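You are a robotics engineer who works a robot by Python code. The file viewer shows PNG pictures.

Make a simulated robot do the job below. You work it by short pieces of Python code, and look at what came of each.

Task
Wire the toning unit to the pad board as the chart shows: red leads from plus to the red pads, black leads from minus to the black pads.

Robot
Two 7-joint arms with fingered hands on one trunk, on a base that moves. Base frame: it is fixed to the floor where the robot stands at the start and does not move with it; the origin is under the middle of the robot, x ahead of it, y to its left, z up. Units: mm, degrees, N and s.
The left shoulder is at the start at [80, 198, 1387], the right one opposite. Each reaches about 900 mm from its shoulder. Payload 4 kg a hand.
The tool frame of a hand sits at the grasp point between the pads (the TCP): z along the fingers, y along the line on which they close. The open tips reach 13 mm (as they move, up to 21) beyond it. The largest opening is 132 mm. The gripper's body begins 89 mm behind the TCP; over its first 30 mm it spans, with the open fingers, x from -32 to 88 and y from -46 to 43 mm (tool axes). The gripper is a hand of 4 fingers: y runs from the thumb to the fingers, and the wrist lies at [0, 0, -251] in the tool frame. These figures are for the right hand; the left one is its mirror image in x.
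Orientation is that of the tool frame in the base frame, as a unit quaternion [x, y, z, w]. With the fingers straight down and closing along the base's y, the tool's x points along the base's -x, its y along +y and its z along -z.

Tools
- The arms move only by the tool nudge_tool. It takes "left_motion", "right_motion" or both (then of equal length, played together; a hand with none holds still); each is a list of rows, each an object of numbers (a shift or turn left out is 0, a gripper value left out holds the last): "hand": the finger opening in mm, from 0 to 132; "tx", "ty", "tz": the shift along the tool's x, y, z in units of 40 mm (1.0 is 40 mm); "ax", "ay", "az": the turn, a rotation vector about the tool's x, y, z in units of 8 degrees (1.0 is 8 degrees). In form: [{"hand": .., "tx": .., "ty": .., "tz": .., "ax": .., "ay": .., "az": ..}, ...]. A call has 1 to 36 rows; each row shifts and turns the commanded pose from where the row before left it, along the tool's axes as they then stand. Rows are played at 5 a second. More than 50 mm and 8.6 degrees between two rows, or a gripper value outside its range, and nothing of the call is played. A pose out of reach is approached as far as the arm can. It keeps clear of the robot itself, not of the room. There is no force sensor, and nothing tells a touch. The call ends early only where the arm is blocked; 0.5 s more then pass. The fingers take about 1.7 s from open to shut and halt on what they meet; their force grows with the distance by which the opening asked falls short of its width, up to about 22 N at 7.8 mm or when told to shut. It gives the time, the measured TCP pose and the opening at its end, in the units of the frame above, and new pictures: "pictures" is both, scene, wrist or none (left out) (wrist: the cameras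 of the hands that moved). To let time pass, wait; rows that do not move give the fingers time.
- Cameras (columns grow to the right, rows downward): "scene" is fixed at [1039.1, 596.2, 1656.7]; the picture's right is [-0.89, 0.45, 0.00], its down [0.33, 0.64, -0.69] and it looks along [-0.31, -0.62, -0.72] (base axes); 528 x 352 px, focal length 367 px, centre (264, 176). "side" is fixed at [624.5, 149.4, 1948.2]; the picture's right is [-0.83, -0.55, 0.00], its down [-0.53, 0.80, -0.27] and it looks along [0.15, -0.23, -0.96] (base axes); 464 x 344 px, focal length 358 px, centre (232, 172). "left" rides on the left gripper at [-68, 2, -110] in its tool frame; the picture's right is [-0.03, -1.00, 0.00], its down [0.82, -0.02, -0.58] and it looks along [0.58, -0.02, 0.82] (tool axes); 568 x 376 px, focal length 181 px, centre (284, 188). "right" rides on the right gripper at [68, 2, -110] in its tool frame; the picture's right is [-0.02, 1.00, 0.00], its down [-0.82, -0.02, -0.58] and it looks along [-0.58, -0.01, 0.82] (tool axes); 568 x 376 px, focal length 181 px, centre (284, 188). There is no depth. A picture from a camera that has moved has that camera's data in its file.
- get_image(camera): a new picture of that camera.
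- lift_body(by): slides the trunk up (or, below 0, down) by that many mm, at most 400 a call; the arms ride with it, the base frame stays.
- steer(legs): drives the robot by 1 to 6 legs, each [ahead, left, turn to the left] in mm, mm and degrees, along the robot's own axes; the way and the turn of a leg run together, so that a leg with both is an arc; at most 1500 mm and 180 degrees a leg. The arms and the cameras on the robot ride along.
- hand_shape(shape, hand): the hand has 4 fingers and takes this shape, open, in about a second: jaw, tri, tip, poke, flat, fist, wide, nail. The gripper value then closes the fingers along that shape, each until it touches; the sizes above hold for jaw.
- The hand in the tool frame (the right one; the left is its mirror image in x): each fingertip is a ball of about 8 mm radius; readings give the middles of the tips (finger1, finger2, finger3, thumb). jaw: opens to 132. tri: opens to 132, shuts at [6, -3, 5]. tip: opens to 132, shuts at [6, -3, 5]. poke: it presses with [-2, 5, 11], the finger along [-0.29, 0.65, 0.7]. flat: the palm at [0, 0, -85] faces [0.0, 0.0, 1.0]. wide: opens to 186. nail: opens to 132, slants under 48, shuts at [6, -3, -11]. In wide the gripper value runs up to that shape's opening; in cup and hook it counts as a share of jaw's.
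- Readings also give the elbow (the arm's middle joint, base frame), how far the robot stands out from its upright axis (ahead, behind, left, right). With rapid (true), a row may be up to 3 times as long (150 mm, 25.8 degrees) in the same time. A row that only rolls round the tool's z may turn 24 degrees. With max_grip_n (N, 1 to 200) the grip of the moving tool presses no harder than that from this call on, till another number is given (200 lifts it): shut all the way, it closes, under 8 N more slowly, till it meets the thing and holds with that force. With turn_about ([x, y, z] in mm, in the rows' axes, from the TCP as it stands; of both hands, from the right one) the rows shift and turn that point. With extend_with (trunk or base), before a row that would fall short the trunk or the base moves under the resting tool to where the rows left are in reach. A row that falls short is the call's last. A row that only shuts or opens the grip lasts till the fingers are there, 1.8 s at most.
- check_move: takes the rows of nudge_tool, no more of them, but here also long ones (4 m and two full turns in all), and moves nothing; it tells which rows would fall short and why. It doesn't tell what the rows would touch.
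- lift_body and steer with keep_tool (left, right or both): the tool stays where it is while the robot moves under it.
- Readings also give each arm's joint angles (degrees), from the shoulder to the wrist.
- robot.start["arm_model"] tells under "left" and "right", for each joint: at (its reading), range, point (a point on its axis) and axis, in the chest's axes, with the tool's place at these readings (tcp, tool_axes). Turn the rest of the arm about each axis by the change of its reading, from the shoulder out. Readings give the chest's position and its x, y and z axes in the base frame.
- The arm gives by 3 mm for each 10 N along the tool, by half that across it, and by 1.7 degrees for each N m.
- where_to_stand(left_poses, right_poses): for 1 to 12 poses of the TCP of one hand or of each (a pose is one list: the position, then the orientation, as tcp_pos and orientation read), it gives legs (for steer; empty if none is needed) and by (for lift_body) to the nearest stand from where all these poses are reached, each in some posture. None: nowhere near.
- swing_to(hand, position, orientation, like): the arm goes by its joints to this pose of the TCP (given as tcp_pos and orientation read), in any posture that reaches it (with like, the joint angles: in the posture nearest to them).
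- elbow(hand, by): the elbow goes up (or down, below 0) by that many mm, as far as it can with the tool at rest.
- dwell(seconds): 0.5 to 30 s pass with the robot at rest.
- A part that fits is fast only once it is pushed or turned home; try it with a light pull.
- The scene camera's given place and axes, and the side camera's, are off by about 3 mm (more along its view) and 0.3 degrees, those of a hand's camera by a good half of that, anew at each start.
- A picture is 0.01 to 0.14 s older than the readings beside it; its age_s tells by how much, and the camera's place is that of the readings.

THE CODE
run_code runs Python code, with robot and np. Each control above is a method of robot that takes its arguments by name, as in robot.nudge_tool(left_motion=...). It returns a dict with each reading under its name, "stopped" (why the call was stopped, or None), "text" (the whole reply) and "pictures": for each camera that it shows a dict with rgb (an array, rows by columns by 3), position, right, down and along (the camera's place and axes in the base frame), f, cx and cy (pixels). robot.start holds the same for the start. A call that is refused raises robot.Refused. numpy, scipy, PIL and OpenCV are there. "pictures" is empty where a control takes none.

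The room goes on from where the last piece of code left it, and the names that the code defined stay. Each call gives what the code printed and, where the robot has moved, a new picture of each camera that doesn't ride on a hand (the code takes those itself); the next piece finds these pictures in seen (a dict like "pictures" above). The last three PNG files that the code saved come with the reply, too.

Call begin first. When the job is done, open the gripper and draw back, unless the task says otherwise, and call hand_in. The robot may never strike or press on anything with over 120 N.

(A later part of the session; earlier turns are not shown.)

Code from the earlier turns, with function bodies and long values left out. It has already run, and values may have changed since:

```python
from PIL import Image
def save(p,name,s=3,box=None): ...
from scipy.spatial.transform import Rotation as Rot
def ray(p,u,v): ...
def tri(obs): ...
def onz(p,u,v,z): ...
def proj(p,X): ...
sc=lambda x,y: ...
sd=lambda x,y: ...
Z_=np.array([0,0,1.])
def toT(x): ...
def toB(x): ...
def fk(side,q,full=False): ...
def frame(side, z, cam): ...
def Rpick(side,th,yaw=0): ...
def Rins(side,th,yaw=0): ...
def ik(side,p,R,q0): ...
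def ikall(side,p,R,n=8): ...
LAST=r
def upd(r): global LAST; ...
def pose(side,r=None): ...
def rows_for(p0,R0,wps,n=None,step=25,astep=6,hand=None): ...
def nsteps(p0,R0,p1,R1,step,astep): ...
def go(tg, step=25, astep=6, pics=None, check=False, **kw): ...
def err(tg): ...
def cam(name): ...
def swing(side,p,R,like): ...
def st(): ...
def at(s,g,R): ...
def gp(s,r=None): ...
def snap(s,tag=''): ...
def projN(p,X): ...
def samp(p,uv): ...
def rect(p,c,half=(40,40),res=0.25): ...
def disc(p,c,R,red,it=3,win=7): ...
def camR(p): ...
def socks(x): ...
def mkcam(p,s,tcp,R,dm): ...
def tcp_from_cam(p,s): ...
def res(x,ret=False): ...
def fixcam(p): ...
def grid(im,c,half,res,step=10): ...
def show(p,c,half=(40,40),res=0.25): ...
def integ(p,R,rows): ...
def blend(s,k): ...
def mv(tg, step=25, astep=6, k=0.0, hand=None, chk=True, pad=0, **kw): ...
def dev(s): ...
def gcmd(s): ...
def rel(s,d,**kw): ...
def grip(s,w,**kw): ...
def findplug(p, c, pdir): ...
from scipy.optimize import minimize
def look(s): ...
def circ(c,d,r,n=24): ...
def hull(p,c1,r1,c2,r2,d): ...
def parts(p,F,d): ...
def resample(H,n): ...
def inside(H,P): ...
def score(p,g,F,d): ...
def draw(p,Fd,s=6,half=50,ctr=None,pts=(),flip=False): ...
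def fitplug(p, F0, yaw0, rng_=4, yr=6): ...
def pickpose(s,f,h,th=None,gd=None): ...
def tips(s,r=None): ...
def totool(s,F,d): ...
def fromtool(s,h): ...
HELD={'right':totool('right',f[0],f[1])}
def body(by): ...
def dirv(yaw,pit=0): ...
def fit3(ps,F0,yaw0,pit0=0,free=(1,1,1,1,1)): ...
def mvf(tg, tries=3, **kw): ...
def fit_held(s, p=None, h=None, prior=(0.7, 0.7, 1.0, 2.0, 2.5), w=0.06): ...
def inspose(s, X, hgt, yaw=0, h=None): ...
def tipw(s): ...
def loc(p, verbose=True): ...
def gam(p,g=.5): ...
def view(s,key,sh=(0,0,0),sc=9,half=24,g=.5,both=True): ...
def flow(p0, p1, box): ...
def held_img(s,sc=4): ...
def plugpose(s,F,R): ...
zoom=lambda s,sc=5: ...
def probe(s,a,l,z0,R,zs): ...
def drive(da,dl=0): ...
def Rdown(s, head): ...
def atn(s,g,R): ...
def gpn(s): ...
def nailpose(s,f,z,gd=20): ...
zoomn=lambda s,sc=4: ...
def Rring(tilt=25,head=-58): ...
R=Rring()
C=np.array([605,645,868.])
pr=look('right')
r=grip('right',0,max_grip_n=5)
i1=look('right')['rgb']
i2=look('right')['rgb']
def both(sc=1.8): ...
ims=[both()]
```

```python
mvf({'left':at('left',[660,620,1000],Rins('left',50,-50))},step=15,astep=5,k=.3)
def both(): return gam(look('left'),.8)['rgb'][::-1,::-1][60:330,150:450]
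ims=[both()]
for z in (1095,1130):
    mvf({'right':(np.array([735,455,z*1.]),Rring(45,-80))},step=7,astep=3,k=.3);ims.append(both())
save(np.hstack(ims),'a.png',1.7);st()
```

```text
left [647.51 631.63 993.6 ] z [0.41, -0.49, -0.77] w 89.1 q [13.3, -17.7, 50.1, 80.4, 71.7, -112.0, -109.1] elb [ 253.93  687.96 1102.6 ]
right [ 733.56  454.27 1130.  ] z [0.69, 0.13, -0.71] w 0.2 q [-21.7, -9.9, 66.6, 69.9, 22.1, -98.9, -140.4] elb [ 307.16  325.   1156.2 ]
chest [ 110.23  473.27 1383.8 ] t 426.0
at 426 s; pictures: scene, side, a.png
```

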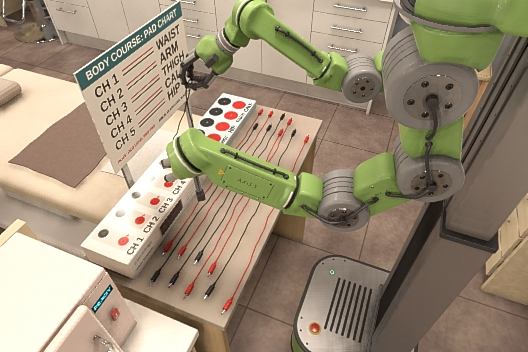

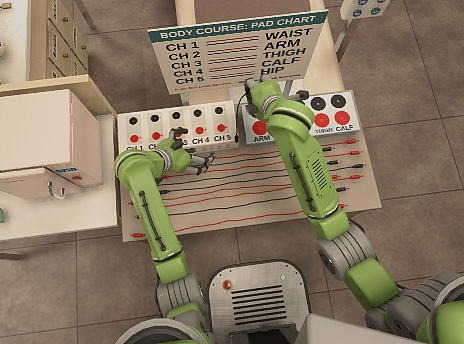

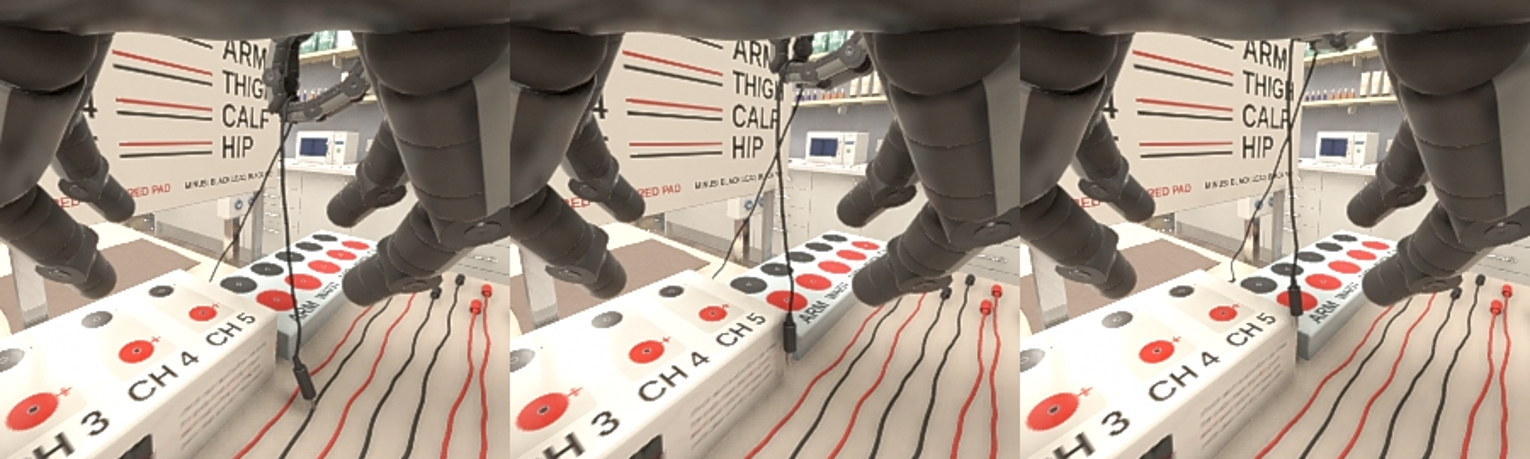

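```python
ims=[]
for a,z in ((745,1170),(745,1210),(735,1245)):
    mvf({'right':(np.array([a,455,z*1.]),Rring(65,-85))},step=7,astep=3,k=.3);ims.append(both())
save(np.hstack(ims),'a.png',1.7);st()
```

```text
left [647.51 631.63 993.7 ] z [0.41, -0.49, -0.77] w 89.1 q [13.3, -17.7, 50.1, 80.4, 71.7, -112.0, -109.1] elb [ 253.93  687.96 1102.6 ]
right [ 734.49  456.25 1244.8 ] z [0.9, 0.08, -0.42] w 0.2 q [-26.6, -12.7, 68.0, 82.0, 5.7, -88.7, -139.1] elb [ 295.69  332.99 1154.8 ]
chest [ 109.95  473.25 1383.8 ] t 432.0
at 432 s; pictures: scene, side, a.png
```

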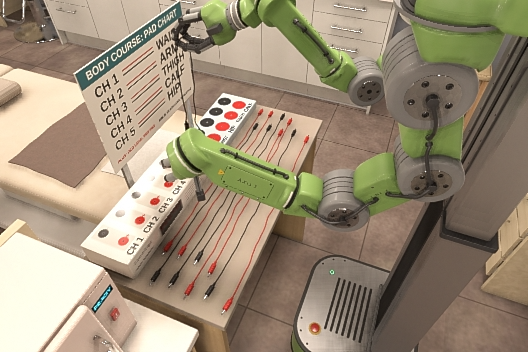

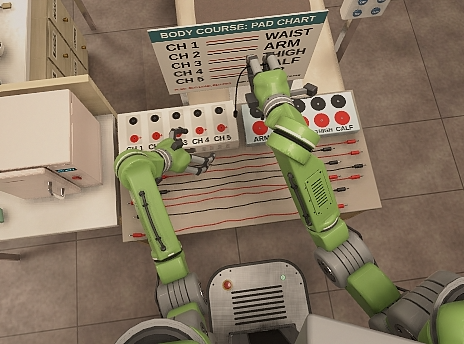

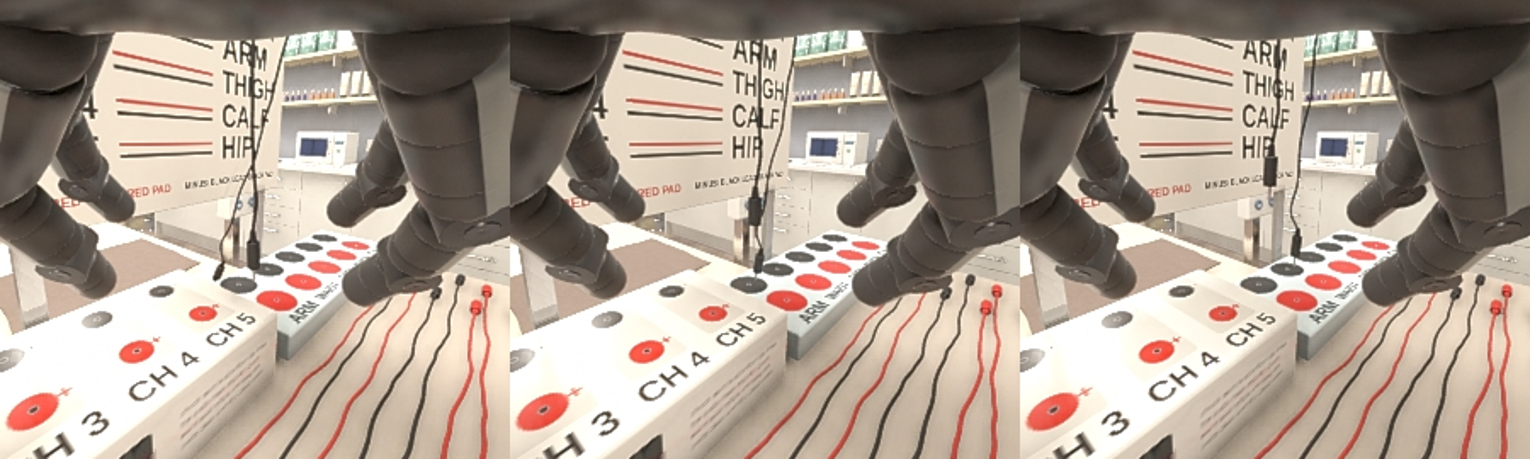

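```python
mvf({'right':(np.array([690,440,1215.]),Rring(60,-88))},step=6,astep=3,k=.3)
upd(robot.dwell(seconds=3))
pa=look('left')
mvf({'left':at('left',[690,580,960],Rins('left',55,-90))},step=12,astep=4,k=.3)
pb=look('left');st()
save(np.vstack([gam(pa,.8)['rgb'],gam(pb,.8)['rgb']]),'a.png',2)
```

```text
left [690.53 597.28 954.6 ] z [-0.0, -0.57, -0.82] w 89.1 q [8.0, 15.4, 36.0, 48.4, 81.8, -128.7, -134.8] elb [ 382.97  697.55 1148.9 ]
right [ 689.48  439.99 1217.1 ] z [0.86, 0.03, -0.51] w 0.2 q [-28.9, -22.0, 71.0, 88.0, 6.1, -96.8, -132.5] elb [ 264.23  317.68 1147.4 ]
chest [ 111.2   474.68 1384.7 ] t 441.7
at 442 s; pictures: scene, side, a.png
```

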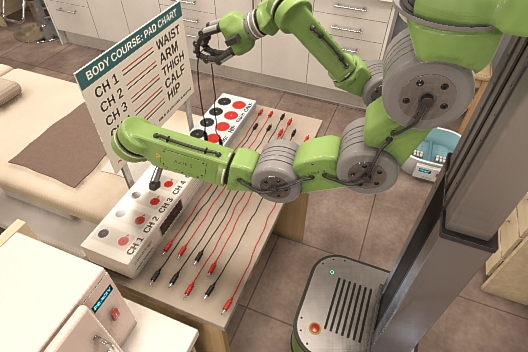

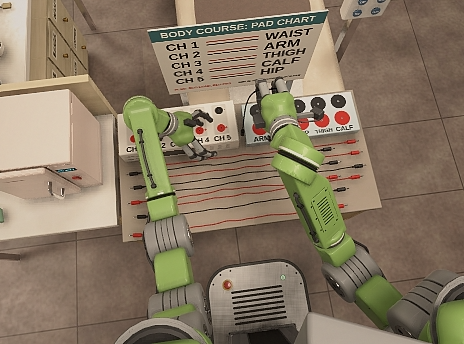

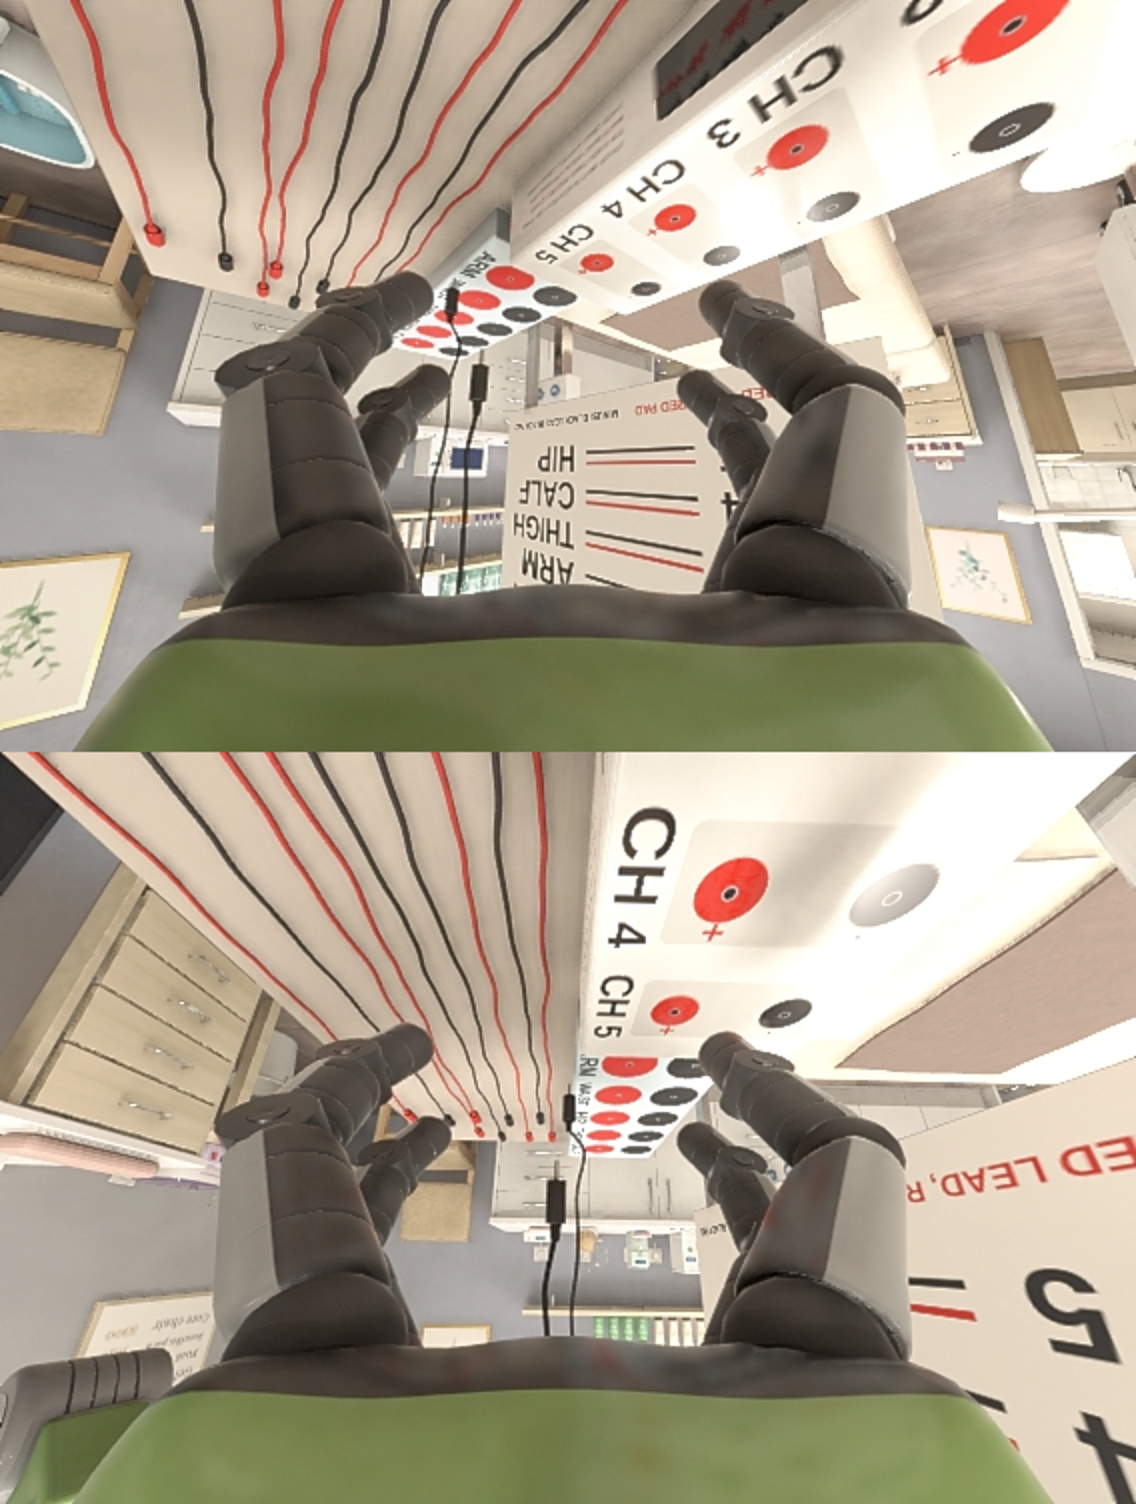

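```python
X,e=tri([(pa,479/2,364/2),(pb,556/2,(1179-752)/2)]);print(X,e)
X2,e=tri([(pa,453/2,289/2),(pb,570/2,(1095-752)/2)]);print(X2,e)
def fitv(ps,F0,d0=(0,0,-1),w=0.01):
    gs=[np.sqrt(p['rgb'][...,1].astype(float)) for p in ps]
    mk=lambda x:(np.array(F0)+x[:3],Rot.from_rotvec(np.radians([x[3],x[4],0])).apply(d0))
    f=lambda x:-np.mean([score(p,g,*mk(x)) for p,g in zip(ps,gs)])+w*(x[3]**2+x[4]**2)/9
    x=np.zeros(5)
    for sc_ in(2,1,.5):
        r=minimize(f,x,method='Nelder-Mead',options=dict(initial_simplex=np.vstack([x,x+sc_*np.diag([1,1,1,3,3.])]),xatol=.03,fatol=1e-3,maxiter=500));x=r.x
    return (*mk(x),-r.fun)
f=fitv([pa,pb],X);print(f)
g=f[0]-f[1]*20
mvf({'left':at('left',g+[-10,40,5],Rins('left',65,-60))},step=10,astep=4,k=.3);st()
pc=look('left');f=fitv([pa,pb,pc],f[0],f[1]);print(f)
save(np.hstack([draw(q,[f[:2]],4,50,flip=True) for q in (pa,pb,pc)]),'a.png',1)
```

```text
[686.66 492.59 957.56] [0.2, 0.2]
[696.58 403.95 858.46] [0.1, 0.1]
(array([687.26, 494.01, 958.93]), array([-0.  ,  0.01, -1.  ]), np.float64(6.773409934946146))
left [667.68 547.98 982.7 ] z [0.21, -0.37, -0.91] w 89.1 q [-4.2, -5.1, 50.8, 67.4, 61.7, -120.6, -98.7] elb [ 316.45  661.57 1125.1 ]
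right [ 689.29  439.62 1217.3 ] z [0.86, 0.03, -0.51] w 0.2 q [-28.9, -21.9, 70.9, 87.9, 6.1, -96.7, -132.5] elb [ 263.41  319.18 1145.  ]
chest [ 110.89  472.96 1384.  ] t 443.9
(array([687.17, 491.45, 958.31]), array([ 0.  ,  0.02, -1.  ]), np.float64(5.288633332714185))
at 444 s; pictures: scene, side, a.png
```

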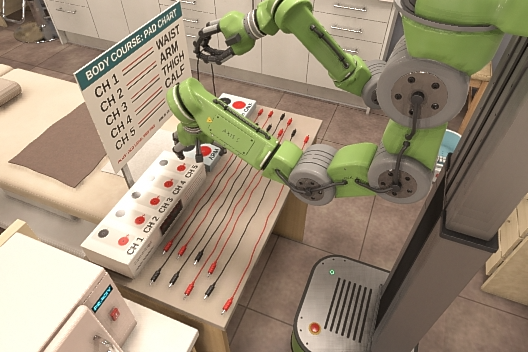

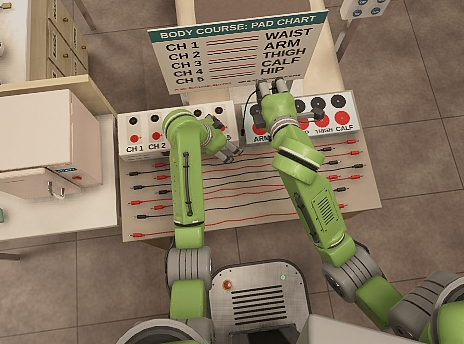

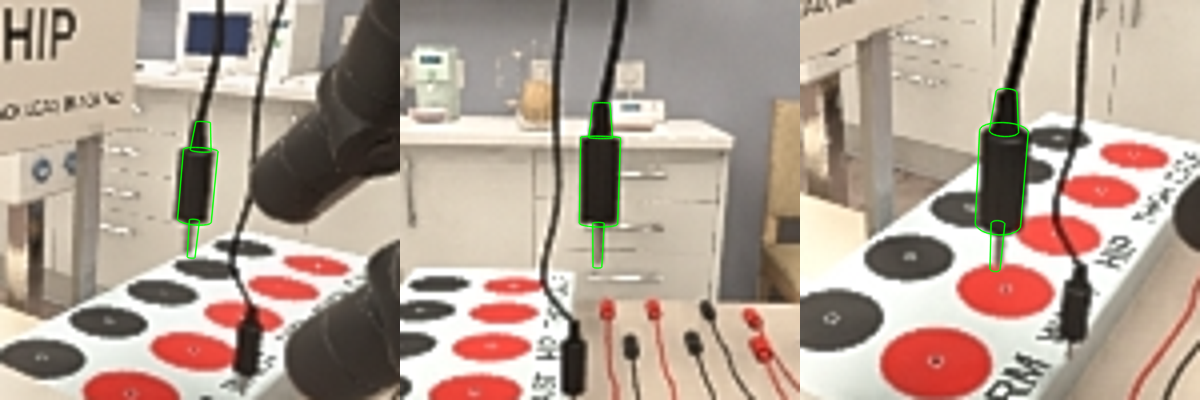

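```python
grip('left',34)
g=f[0]-f[1]*20;R=Rins('left',69,-75)
mvf({'left':at('left',g-dirv(-75)*20,R)},step=8,astep=3,k=.3)
pd2=look('left');f=fitv([pa,pb,pc,pd2],f[0],f[1]);print(f,dev('left'))
g=f[0]-f[1]*20
mv({'left':at('left',g,R)},step=4)
pe=look('left');f2=fitv([pa,pc,pd2,pe,pe],f[0],f[1]);print(f2,dev('left'))
ims=[draw(pe,[f[:2]],4,50,pts=tips('left'))]
grip('left',22);r=grip('left',0,max_grip_n=5);print(r['left_width'],r['left_fingertips'])
HELD['left']=totool('left',f2[0],f2[1]);print(HELD['left'])
ims.append(held_img('left'))
save(np.hstack(ims),'a.png',1.3)
```

```text
(array([687.24, 490.34, 958.85]), array([-0.,  0., -1.]), np.float64(5.077896101187326)) [-0.06 -0.08  0.05 -0.09 -0.01  0.03]
(array([687.58, 489.59, 958.88]), array([ 0.01, -0.05, -1.  ]), np.float64(5.085037039750116)) [-0.68 -0.54  0.43 -0.26  0.04  0.19]
2.2 [[-18.3, 6.2, 5.3], [17.8, 12.4, 5.4], [17.9, -12.9, 4.5], [-18.0, -6.5, 4.6]]
(array([11.53, -0.06, 23.91]), array([-0.31, -0.  ,  0.95]))
at 452 s; pictures: scene, side, a.png
```

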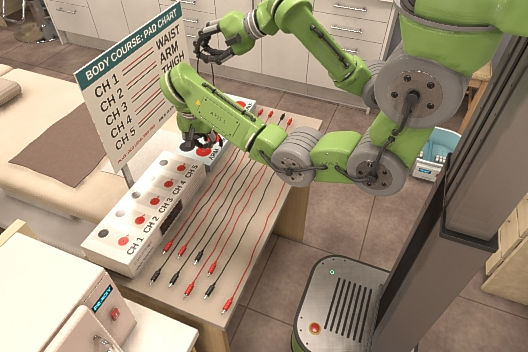

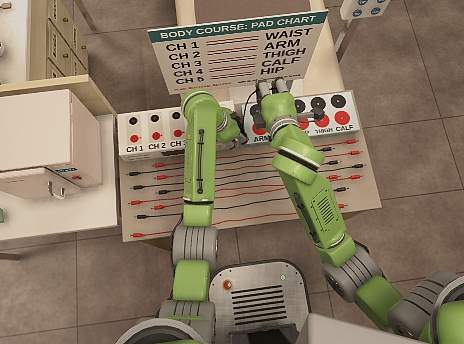

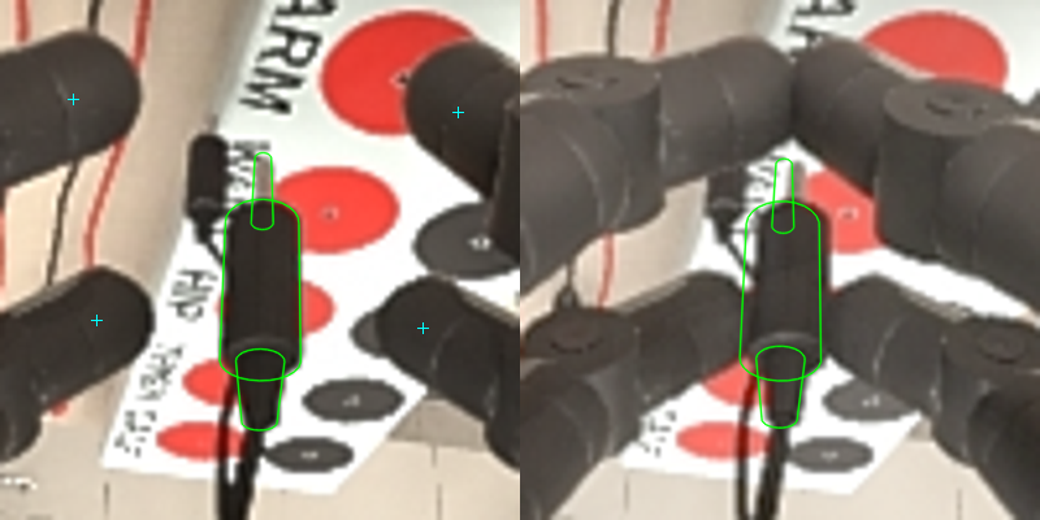

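```python
h,x,sc_=fit_held('left');print(h,x);HELD['left']=h
mvf({'left':at('left',[670,620,1020],Rins('left',69,-55)),'right':(np.array([680,330,1130.]),Rring(40,-88))},step=7,astep=3,k=.3)
ims=[held_img('left')];i1=cam('scene')['rgb']
mvf({'left':at('left',[630,660,980],Rins('left',69,-45)),'right':(np.array([640,200,1020.]),Rpick('right',22))},step=7,astep=3,k=.3)
ims.append(held_img('left'));st()
save(np.hstack(ims),'a.png',1);save(cam('scene'),'s.png',3,(100,20,400,300));save(gam(look('left'),.8)['rgb'][::-1,::-1],'l.png',2)
```

```text
(array([11.53, -1.92, 24.34]), array([-0.3 , -0.04,  0.95])) [-0.26 -1.1   0.37  2.23  0.75]
left [615.63 673.91 977.3 ] z [0.25, -0.25, -0.93] w 0.2 q [10.1, -20.0, 59.0, 75.8, 62.5, -127.2, -94.5] elb [ 261.18  682.58 1119.  ]
right [ 639.89  199.27 1019.6 ] z [-0.0, -0.37, -0.93] w 0.2 q [-2.1, -5.8, 72.9, 42.8, 31.1, -140.3, -131.5] elb [ 341.63  283.25 1183.9 ]
chest [ 111.53  472.94 1384.  ] t 462.0
at 463 s; pictures: scene, side, a.png, s.png, l.png
```

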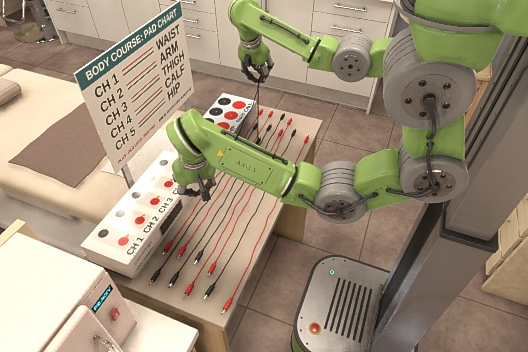

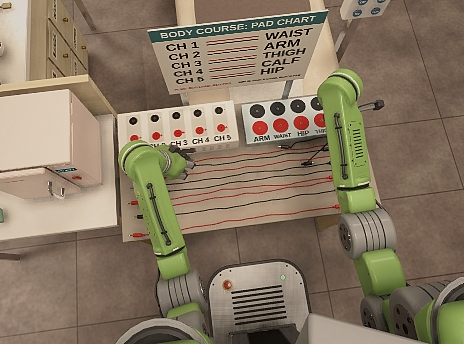

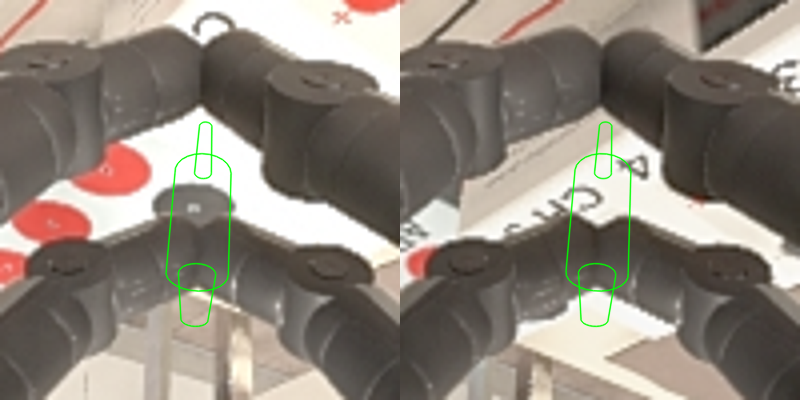

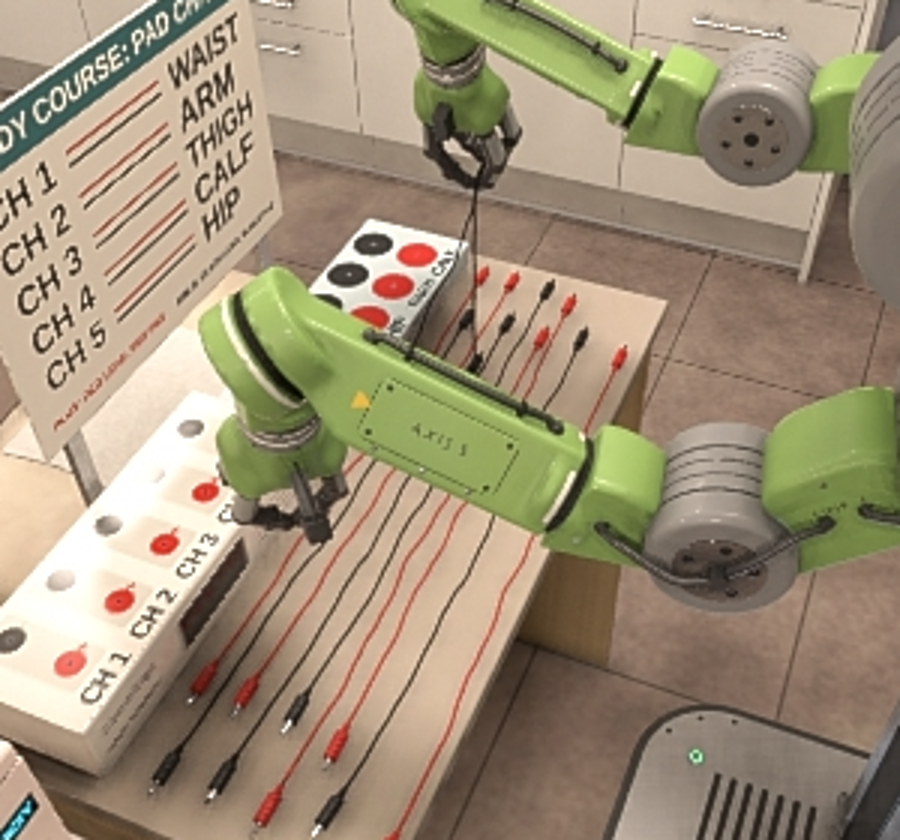

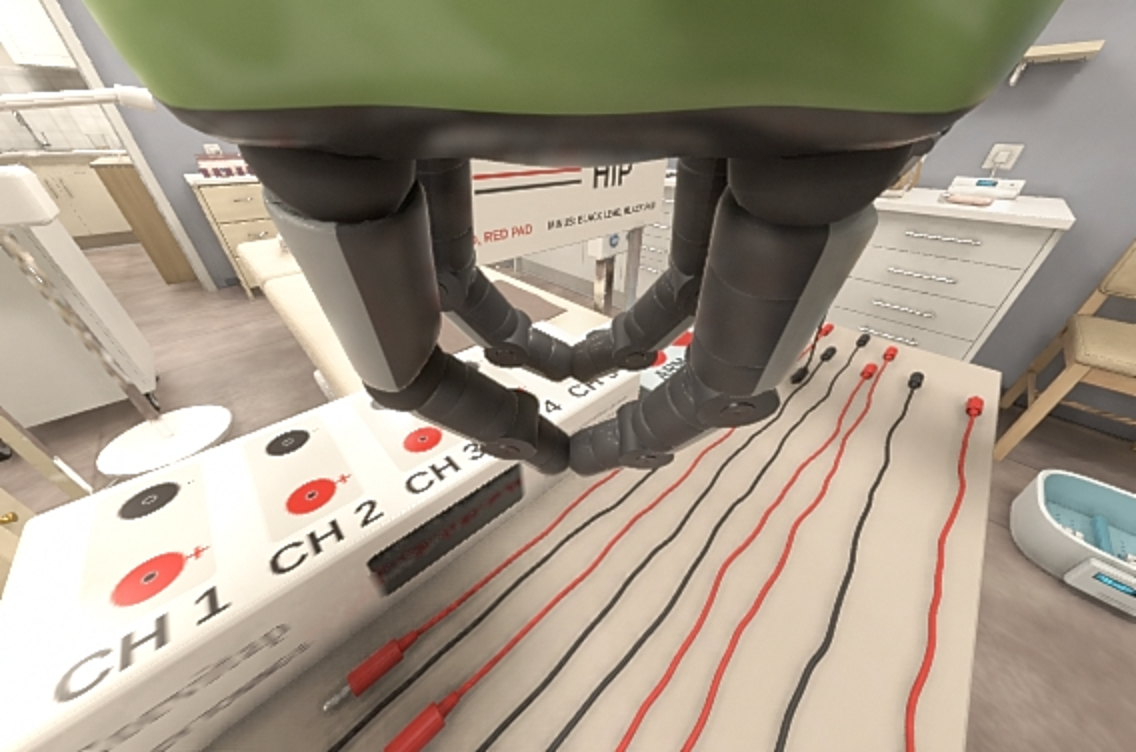

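```python
grip('left',90)
mvf({'left':at('left',[600,740,960],Rins('left',50,-70))},step=15,astep=4,k=.3)
save(cam('side'),'s.png',4,(110,70,390,260))
mvf({'right':(np.array([660,260,1130.]),Rring(35,-90))},step=7,astep=3,k=.3)
body(40)
mvf({'right':(np.array([660,280,1200.]),Rring(40,-90))},step=7,astep=3,k=.3)
upd(robot.dwell(seconds=2));st()
pa=look('left');ps=cam('scene');pd_=cam('side')
save(gam(pa,.8),'l.png',2);save(ps,'c.png',3,(100,0,400,300))
```

```text
left [594.31 756.84 991.8 ] z [0.22, -0.6, -0.77] w 87.6 q [34.1, -8.6, 51.0, 60.1, 94.1, -138.7, -130.0] elb [ 281.46  737.16 1154.9 ]
right [ 659.11  279.3  1202.  ] z [0.64, 0.0, -0.77] w 0.2 q [-0.5, -30.4, 82.7, 83.3, 39.2, -117.5, -140.0] elb [ 255.58  276.03 1201.9 ]
chest [ 110.07  474.61 1421.1 ] t 478.9
at 479 s; pictures: scene, side, s.png, l.png, c.png
```

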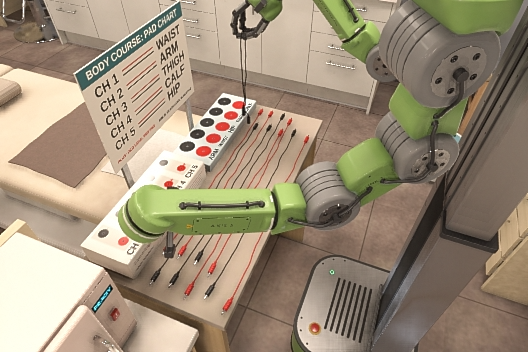

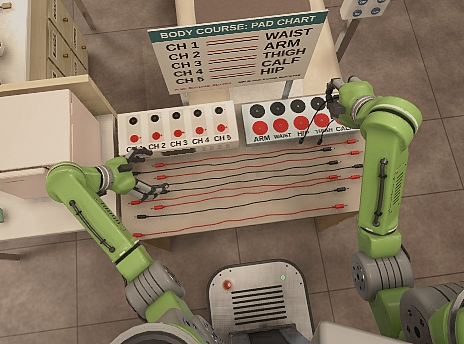

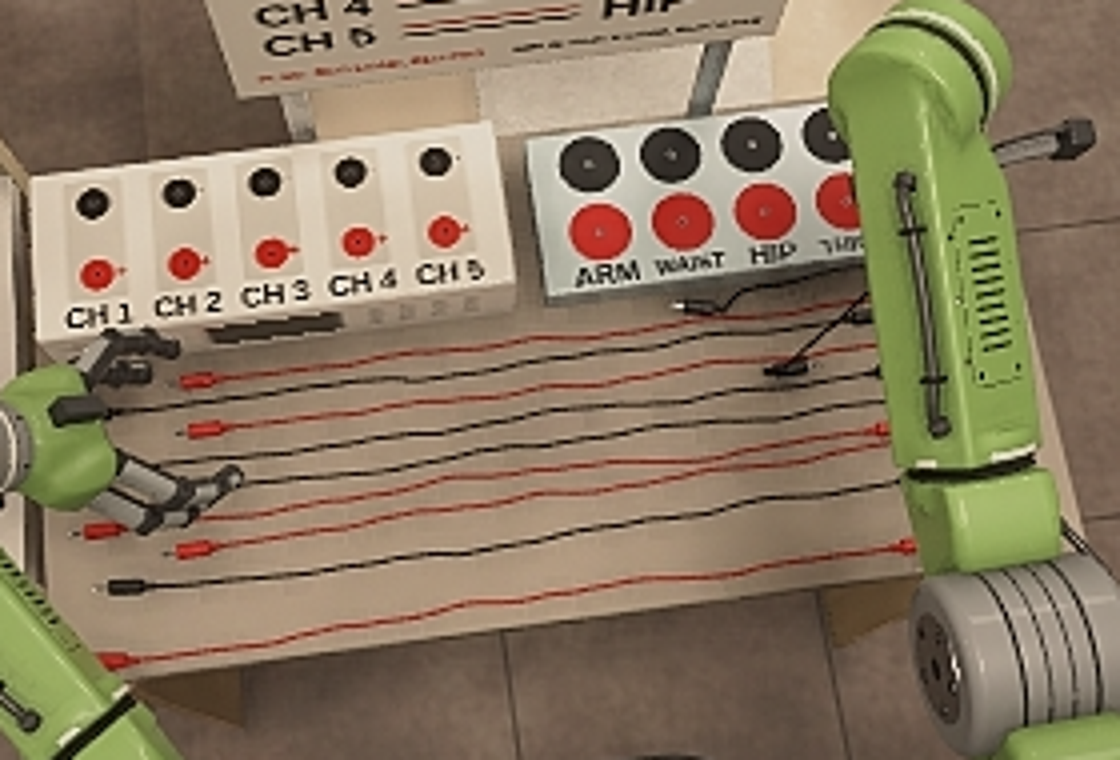

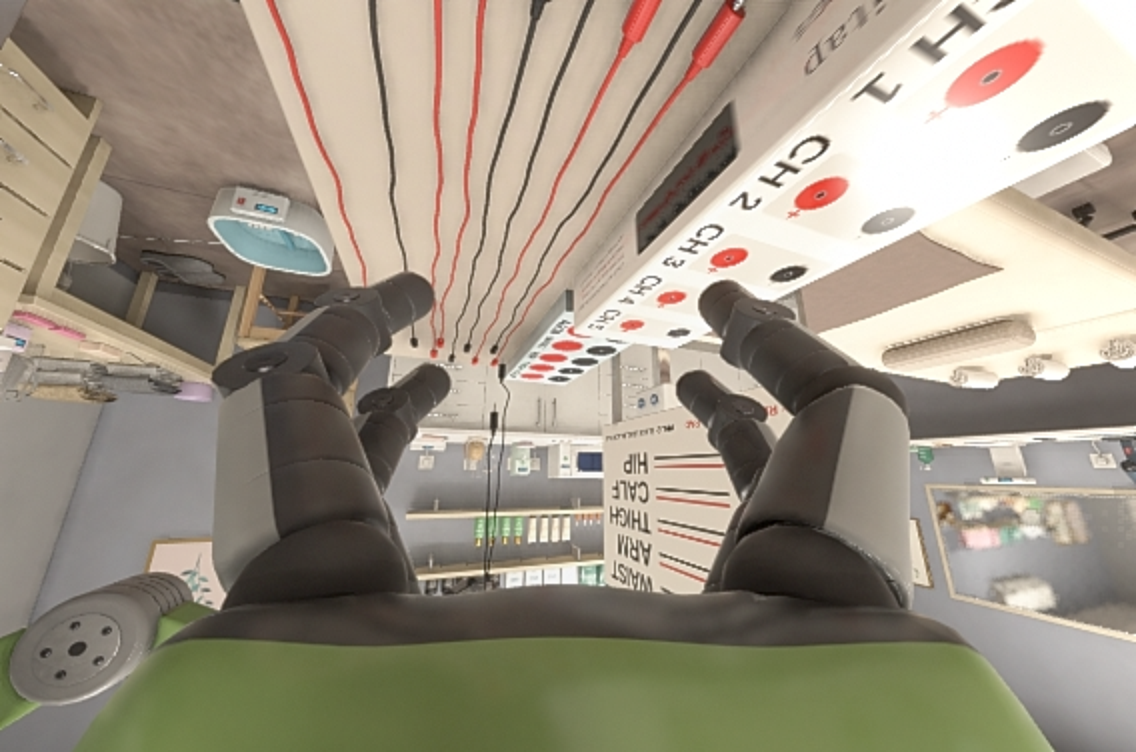

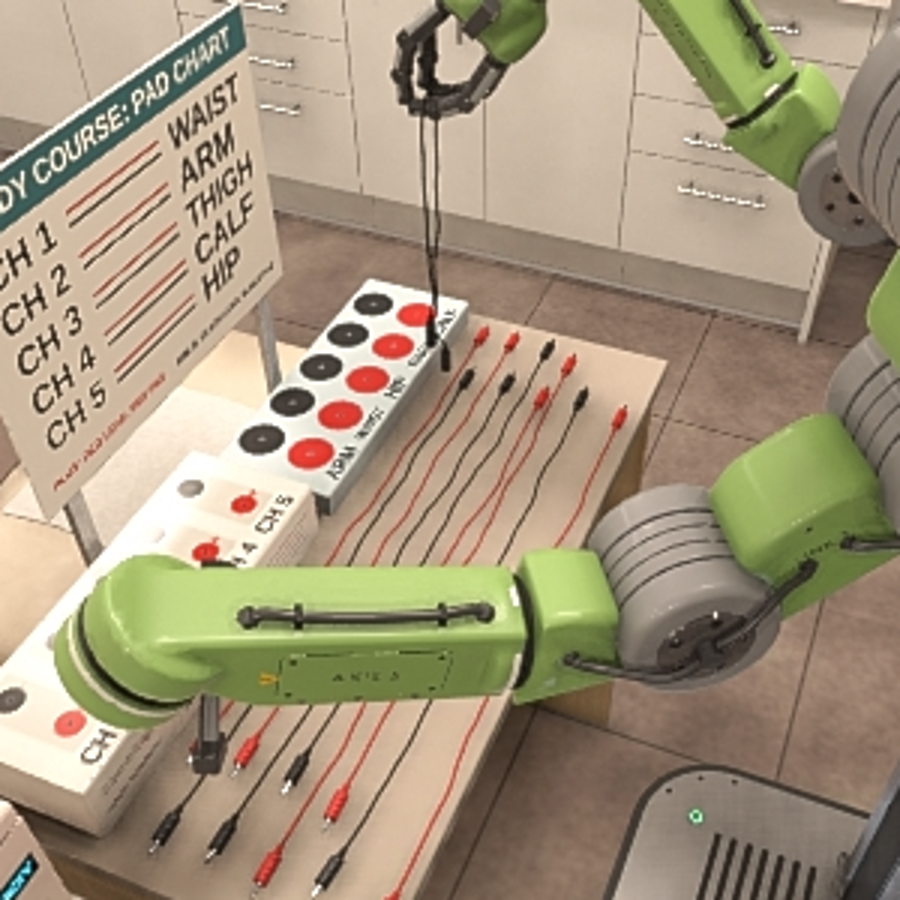

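```python
Xa,e=tri([(pa,493/2,421/2),(ps,100+431/3,333/3),(pd_,302,141)]);print(Xa,e)
Xb,e=tri([(pa,502/2,370/2),(ps,100+446/3,359/3)]);print(Xb,e)
mvf({'left':at('left',[660,740,1000],Rins('left',55,-40))},step=15,astep=4,k=.3)
drive(-175)
upd(robot.dwell(seconds=3));st()
pa=look('left');ps=cam('scene');pd_=cam('side')
save(gam(pa,.8),'l.png',2);save(ps,'c.png',3,(150,0,450,300));save(pd_,'s.png',4,(180,110,460,300))
```

```text
[644.7  315.97 958.93] [1.8, 4.2, 2.4]
[672.04 224.16 851.96] [3.4, 3.4]
chest [ -67.63  473.52 1420.6 ] [313.2, 362.9, -49.3]
left [470.47 749.88 994.4 ] z [0.44, -0.37, -0.82] w 87.6 q [26.3, -14.0, 49.2, 72.7, 68.3, -112.3, -114.0] elb [  86.13  708.48 1145.2 ]
right [ 483.97  279.03 1200.2 ] z [0.64, -0.0, -0.77] w 0.2 q [-0.5, -30.4, 82.7, 83.3, 39.2, -117.5, -140.0] elb [  79.13  277.44 1199.3 ]
chest [ -65.85  475.42 1421.5 ] t 486.4
at 486 s; pictures: scene, side, l.png, c.png, s.png
```

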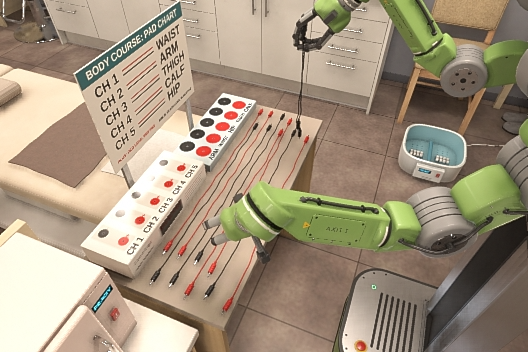

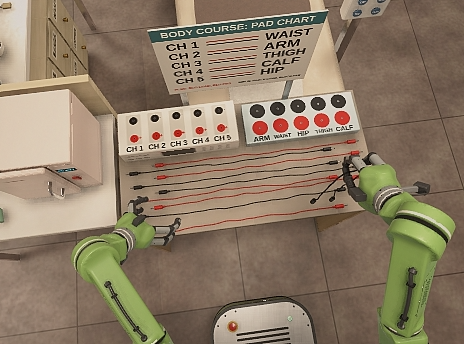

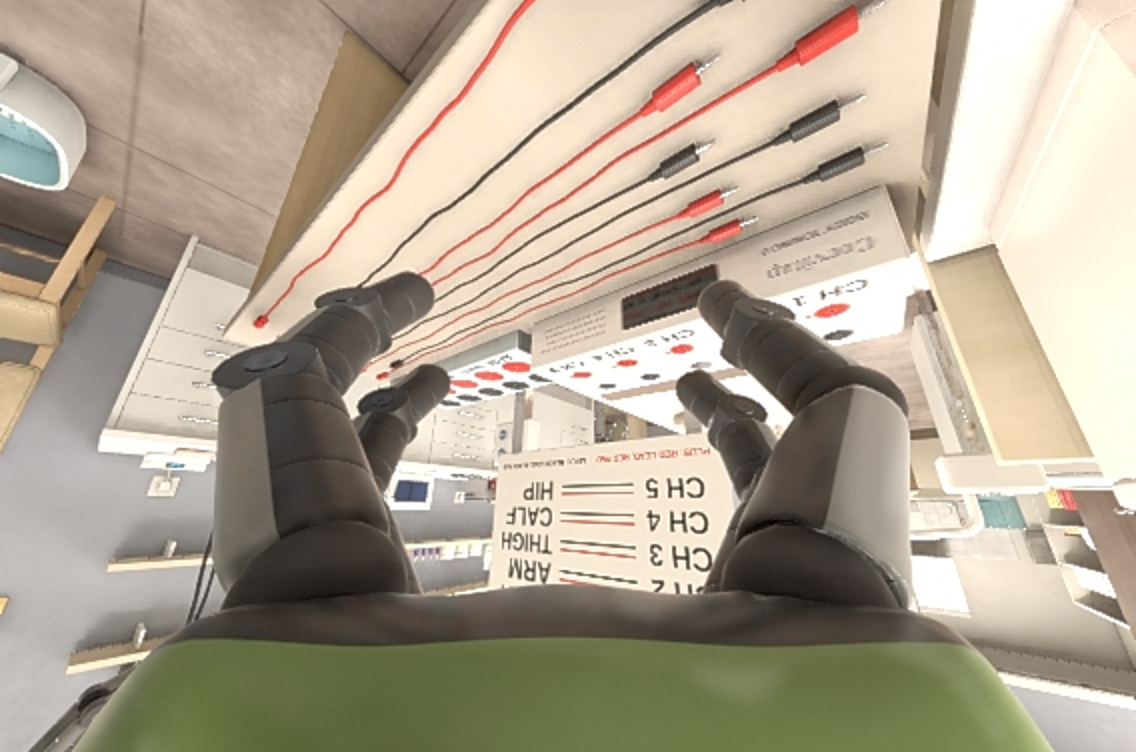

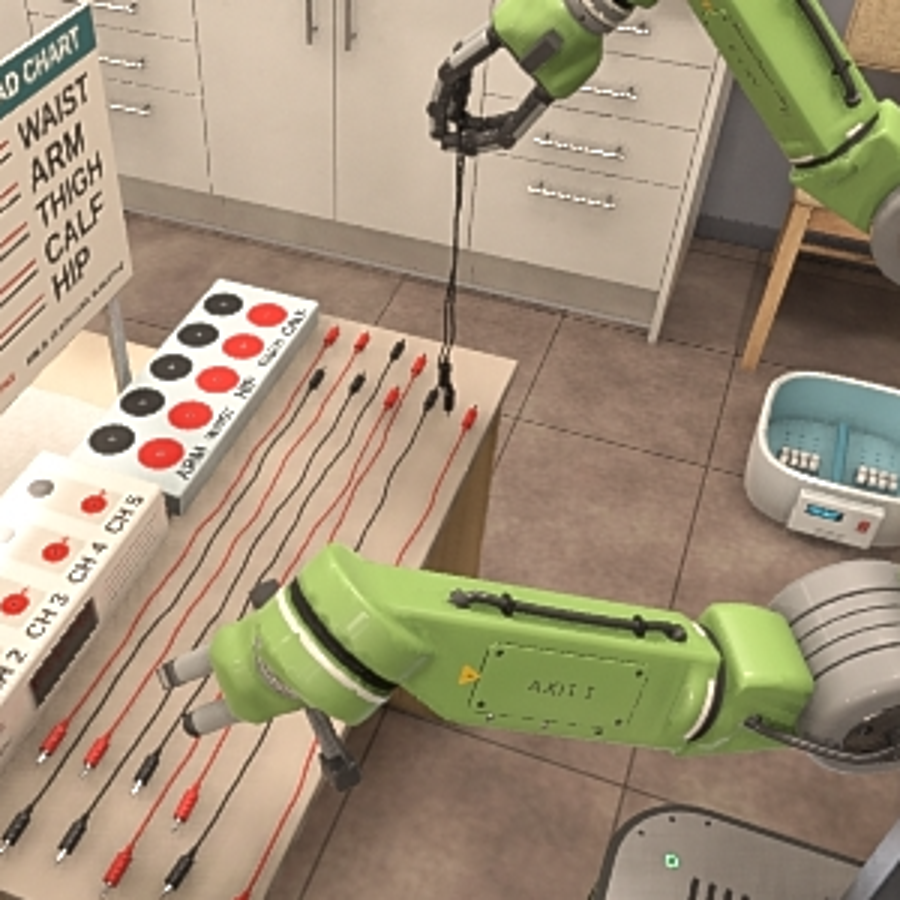

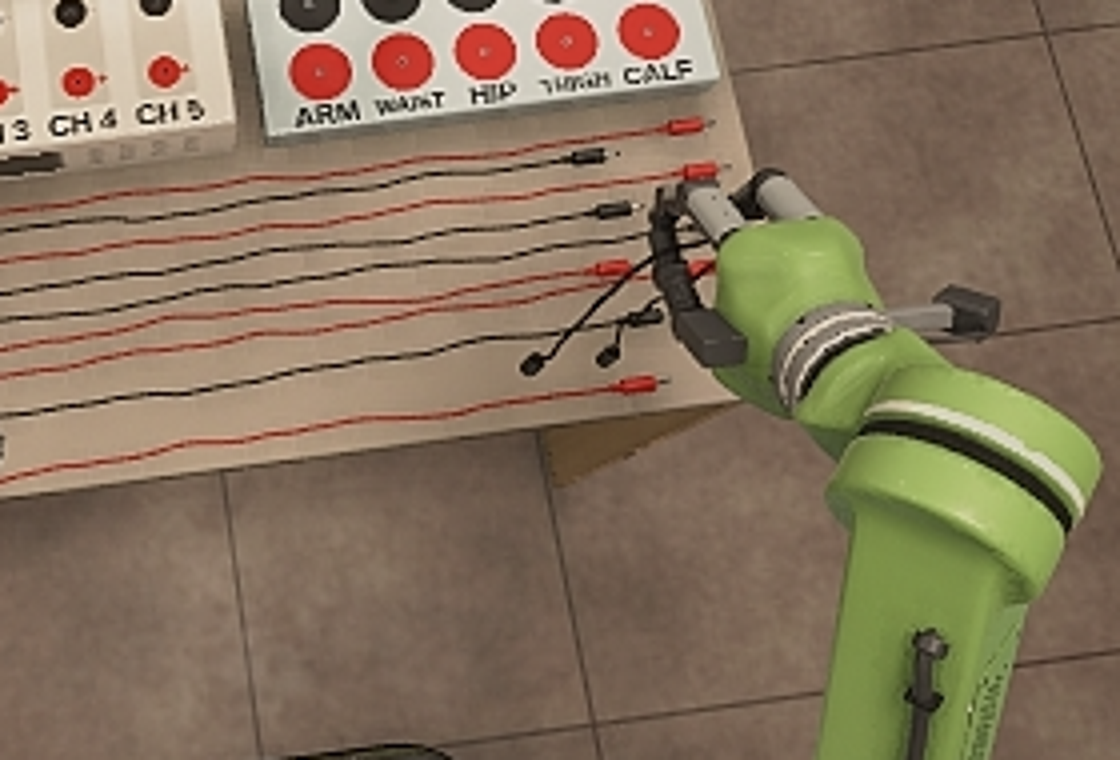

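```python
mvf({'left':at('left',[480,720,960],Rins('left',55,-75))},step=15,astep=4,k=.3)
R=Rring(40,-90)
mvf({'right':(np.array([474,279,1195.]),R)},step=4,k=.3);upd(robot.dwell(seconds=2))
mvf({'right':(np.array([474,279,1176.]),R)},step=4)
mvf({'right':(np.array([474,330,1150.]),R)},step=5)
mvf({'right':(np.array([474,370,1118.]),R)},step=5)
mvf({'right':(np.array([478,420,1118.]),R)},step=5)
upd(robot.dwell(seconds=2));st()
pa=look('left');ps=cam('scene');pd_=cam('side')
save(gam(pa,.8),'l.png',2);save(ps,'c.png',3,(150,0,450,300));save(pd_,'s.png',4,(180,110,460,300))
```

```text
left [475.35 736.9  951.8 ] z [0.15, -0.56, -0.82] w 87.6 q [26.0, 7.0, 37.9, 51.3, 80.2, -126.6, -140.5] elb [ 159.72  742.69 1161.4 ]
right [ 477.24  421.88 1117.9 ] z [0.64, -0.0, -0.77] w 0.2 q [-25.6, -28.2, 70.7, 80.9, 16.5, -104.3, -125.9] elb [  64.27  301.35 1174.6 ]
chest [ -66.79  474.64 1420.3 ] t 504.6
at 505 s; pictures: scene, side, l.png, c.png, s.png
```

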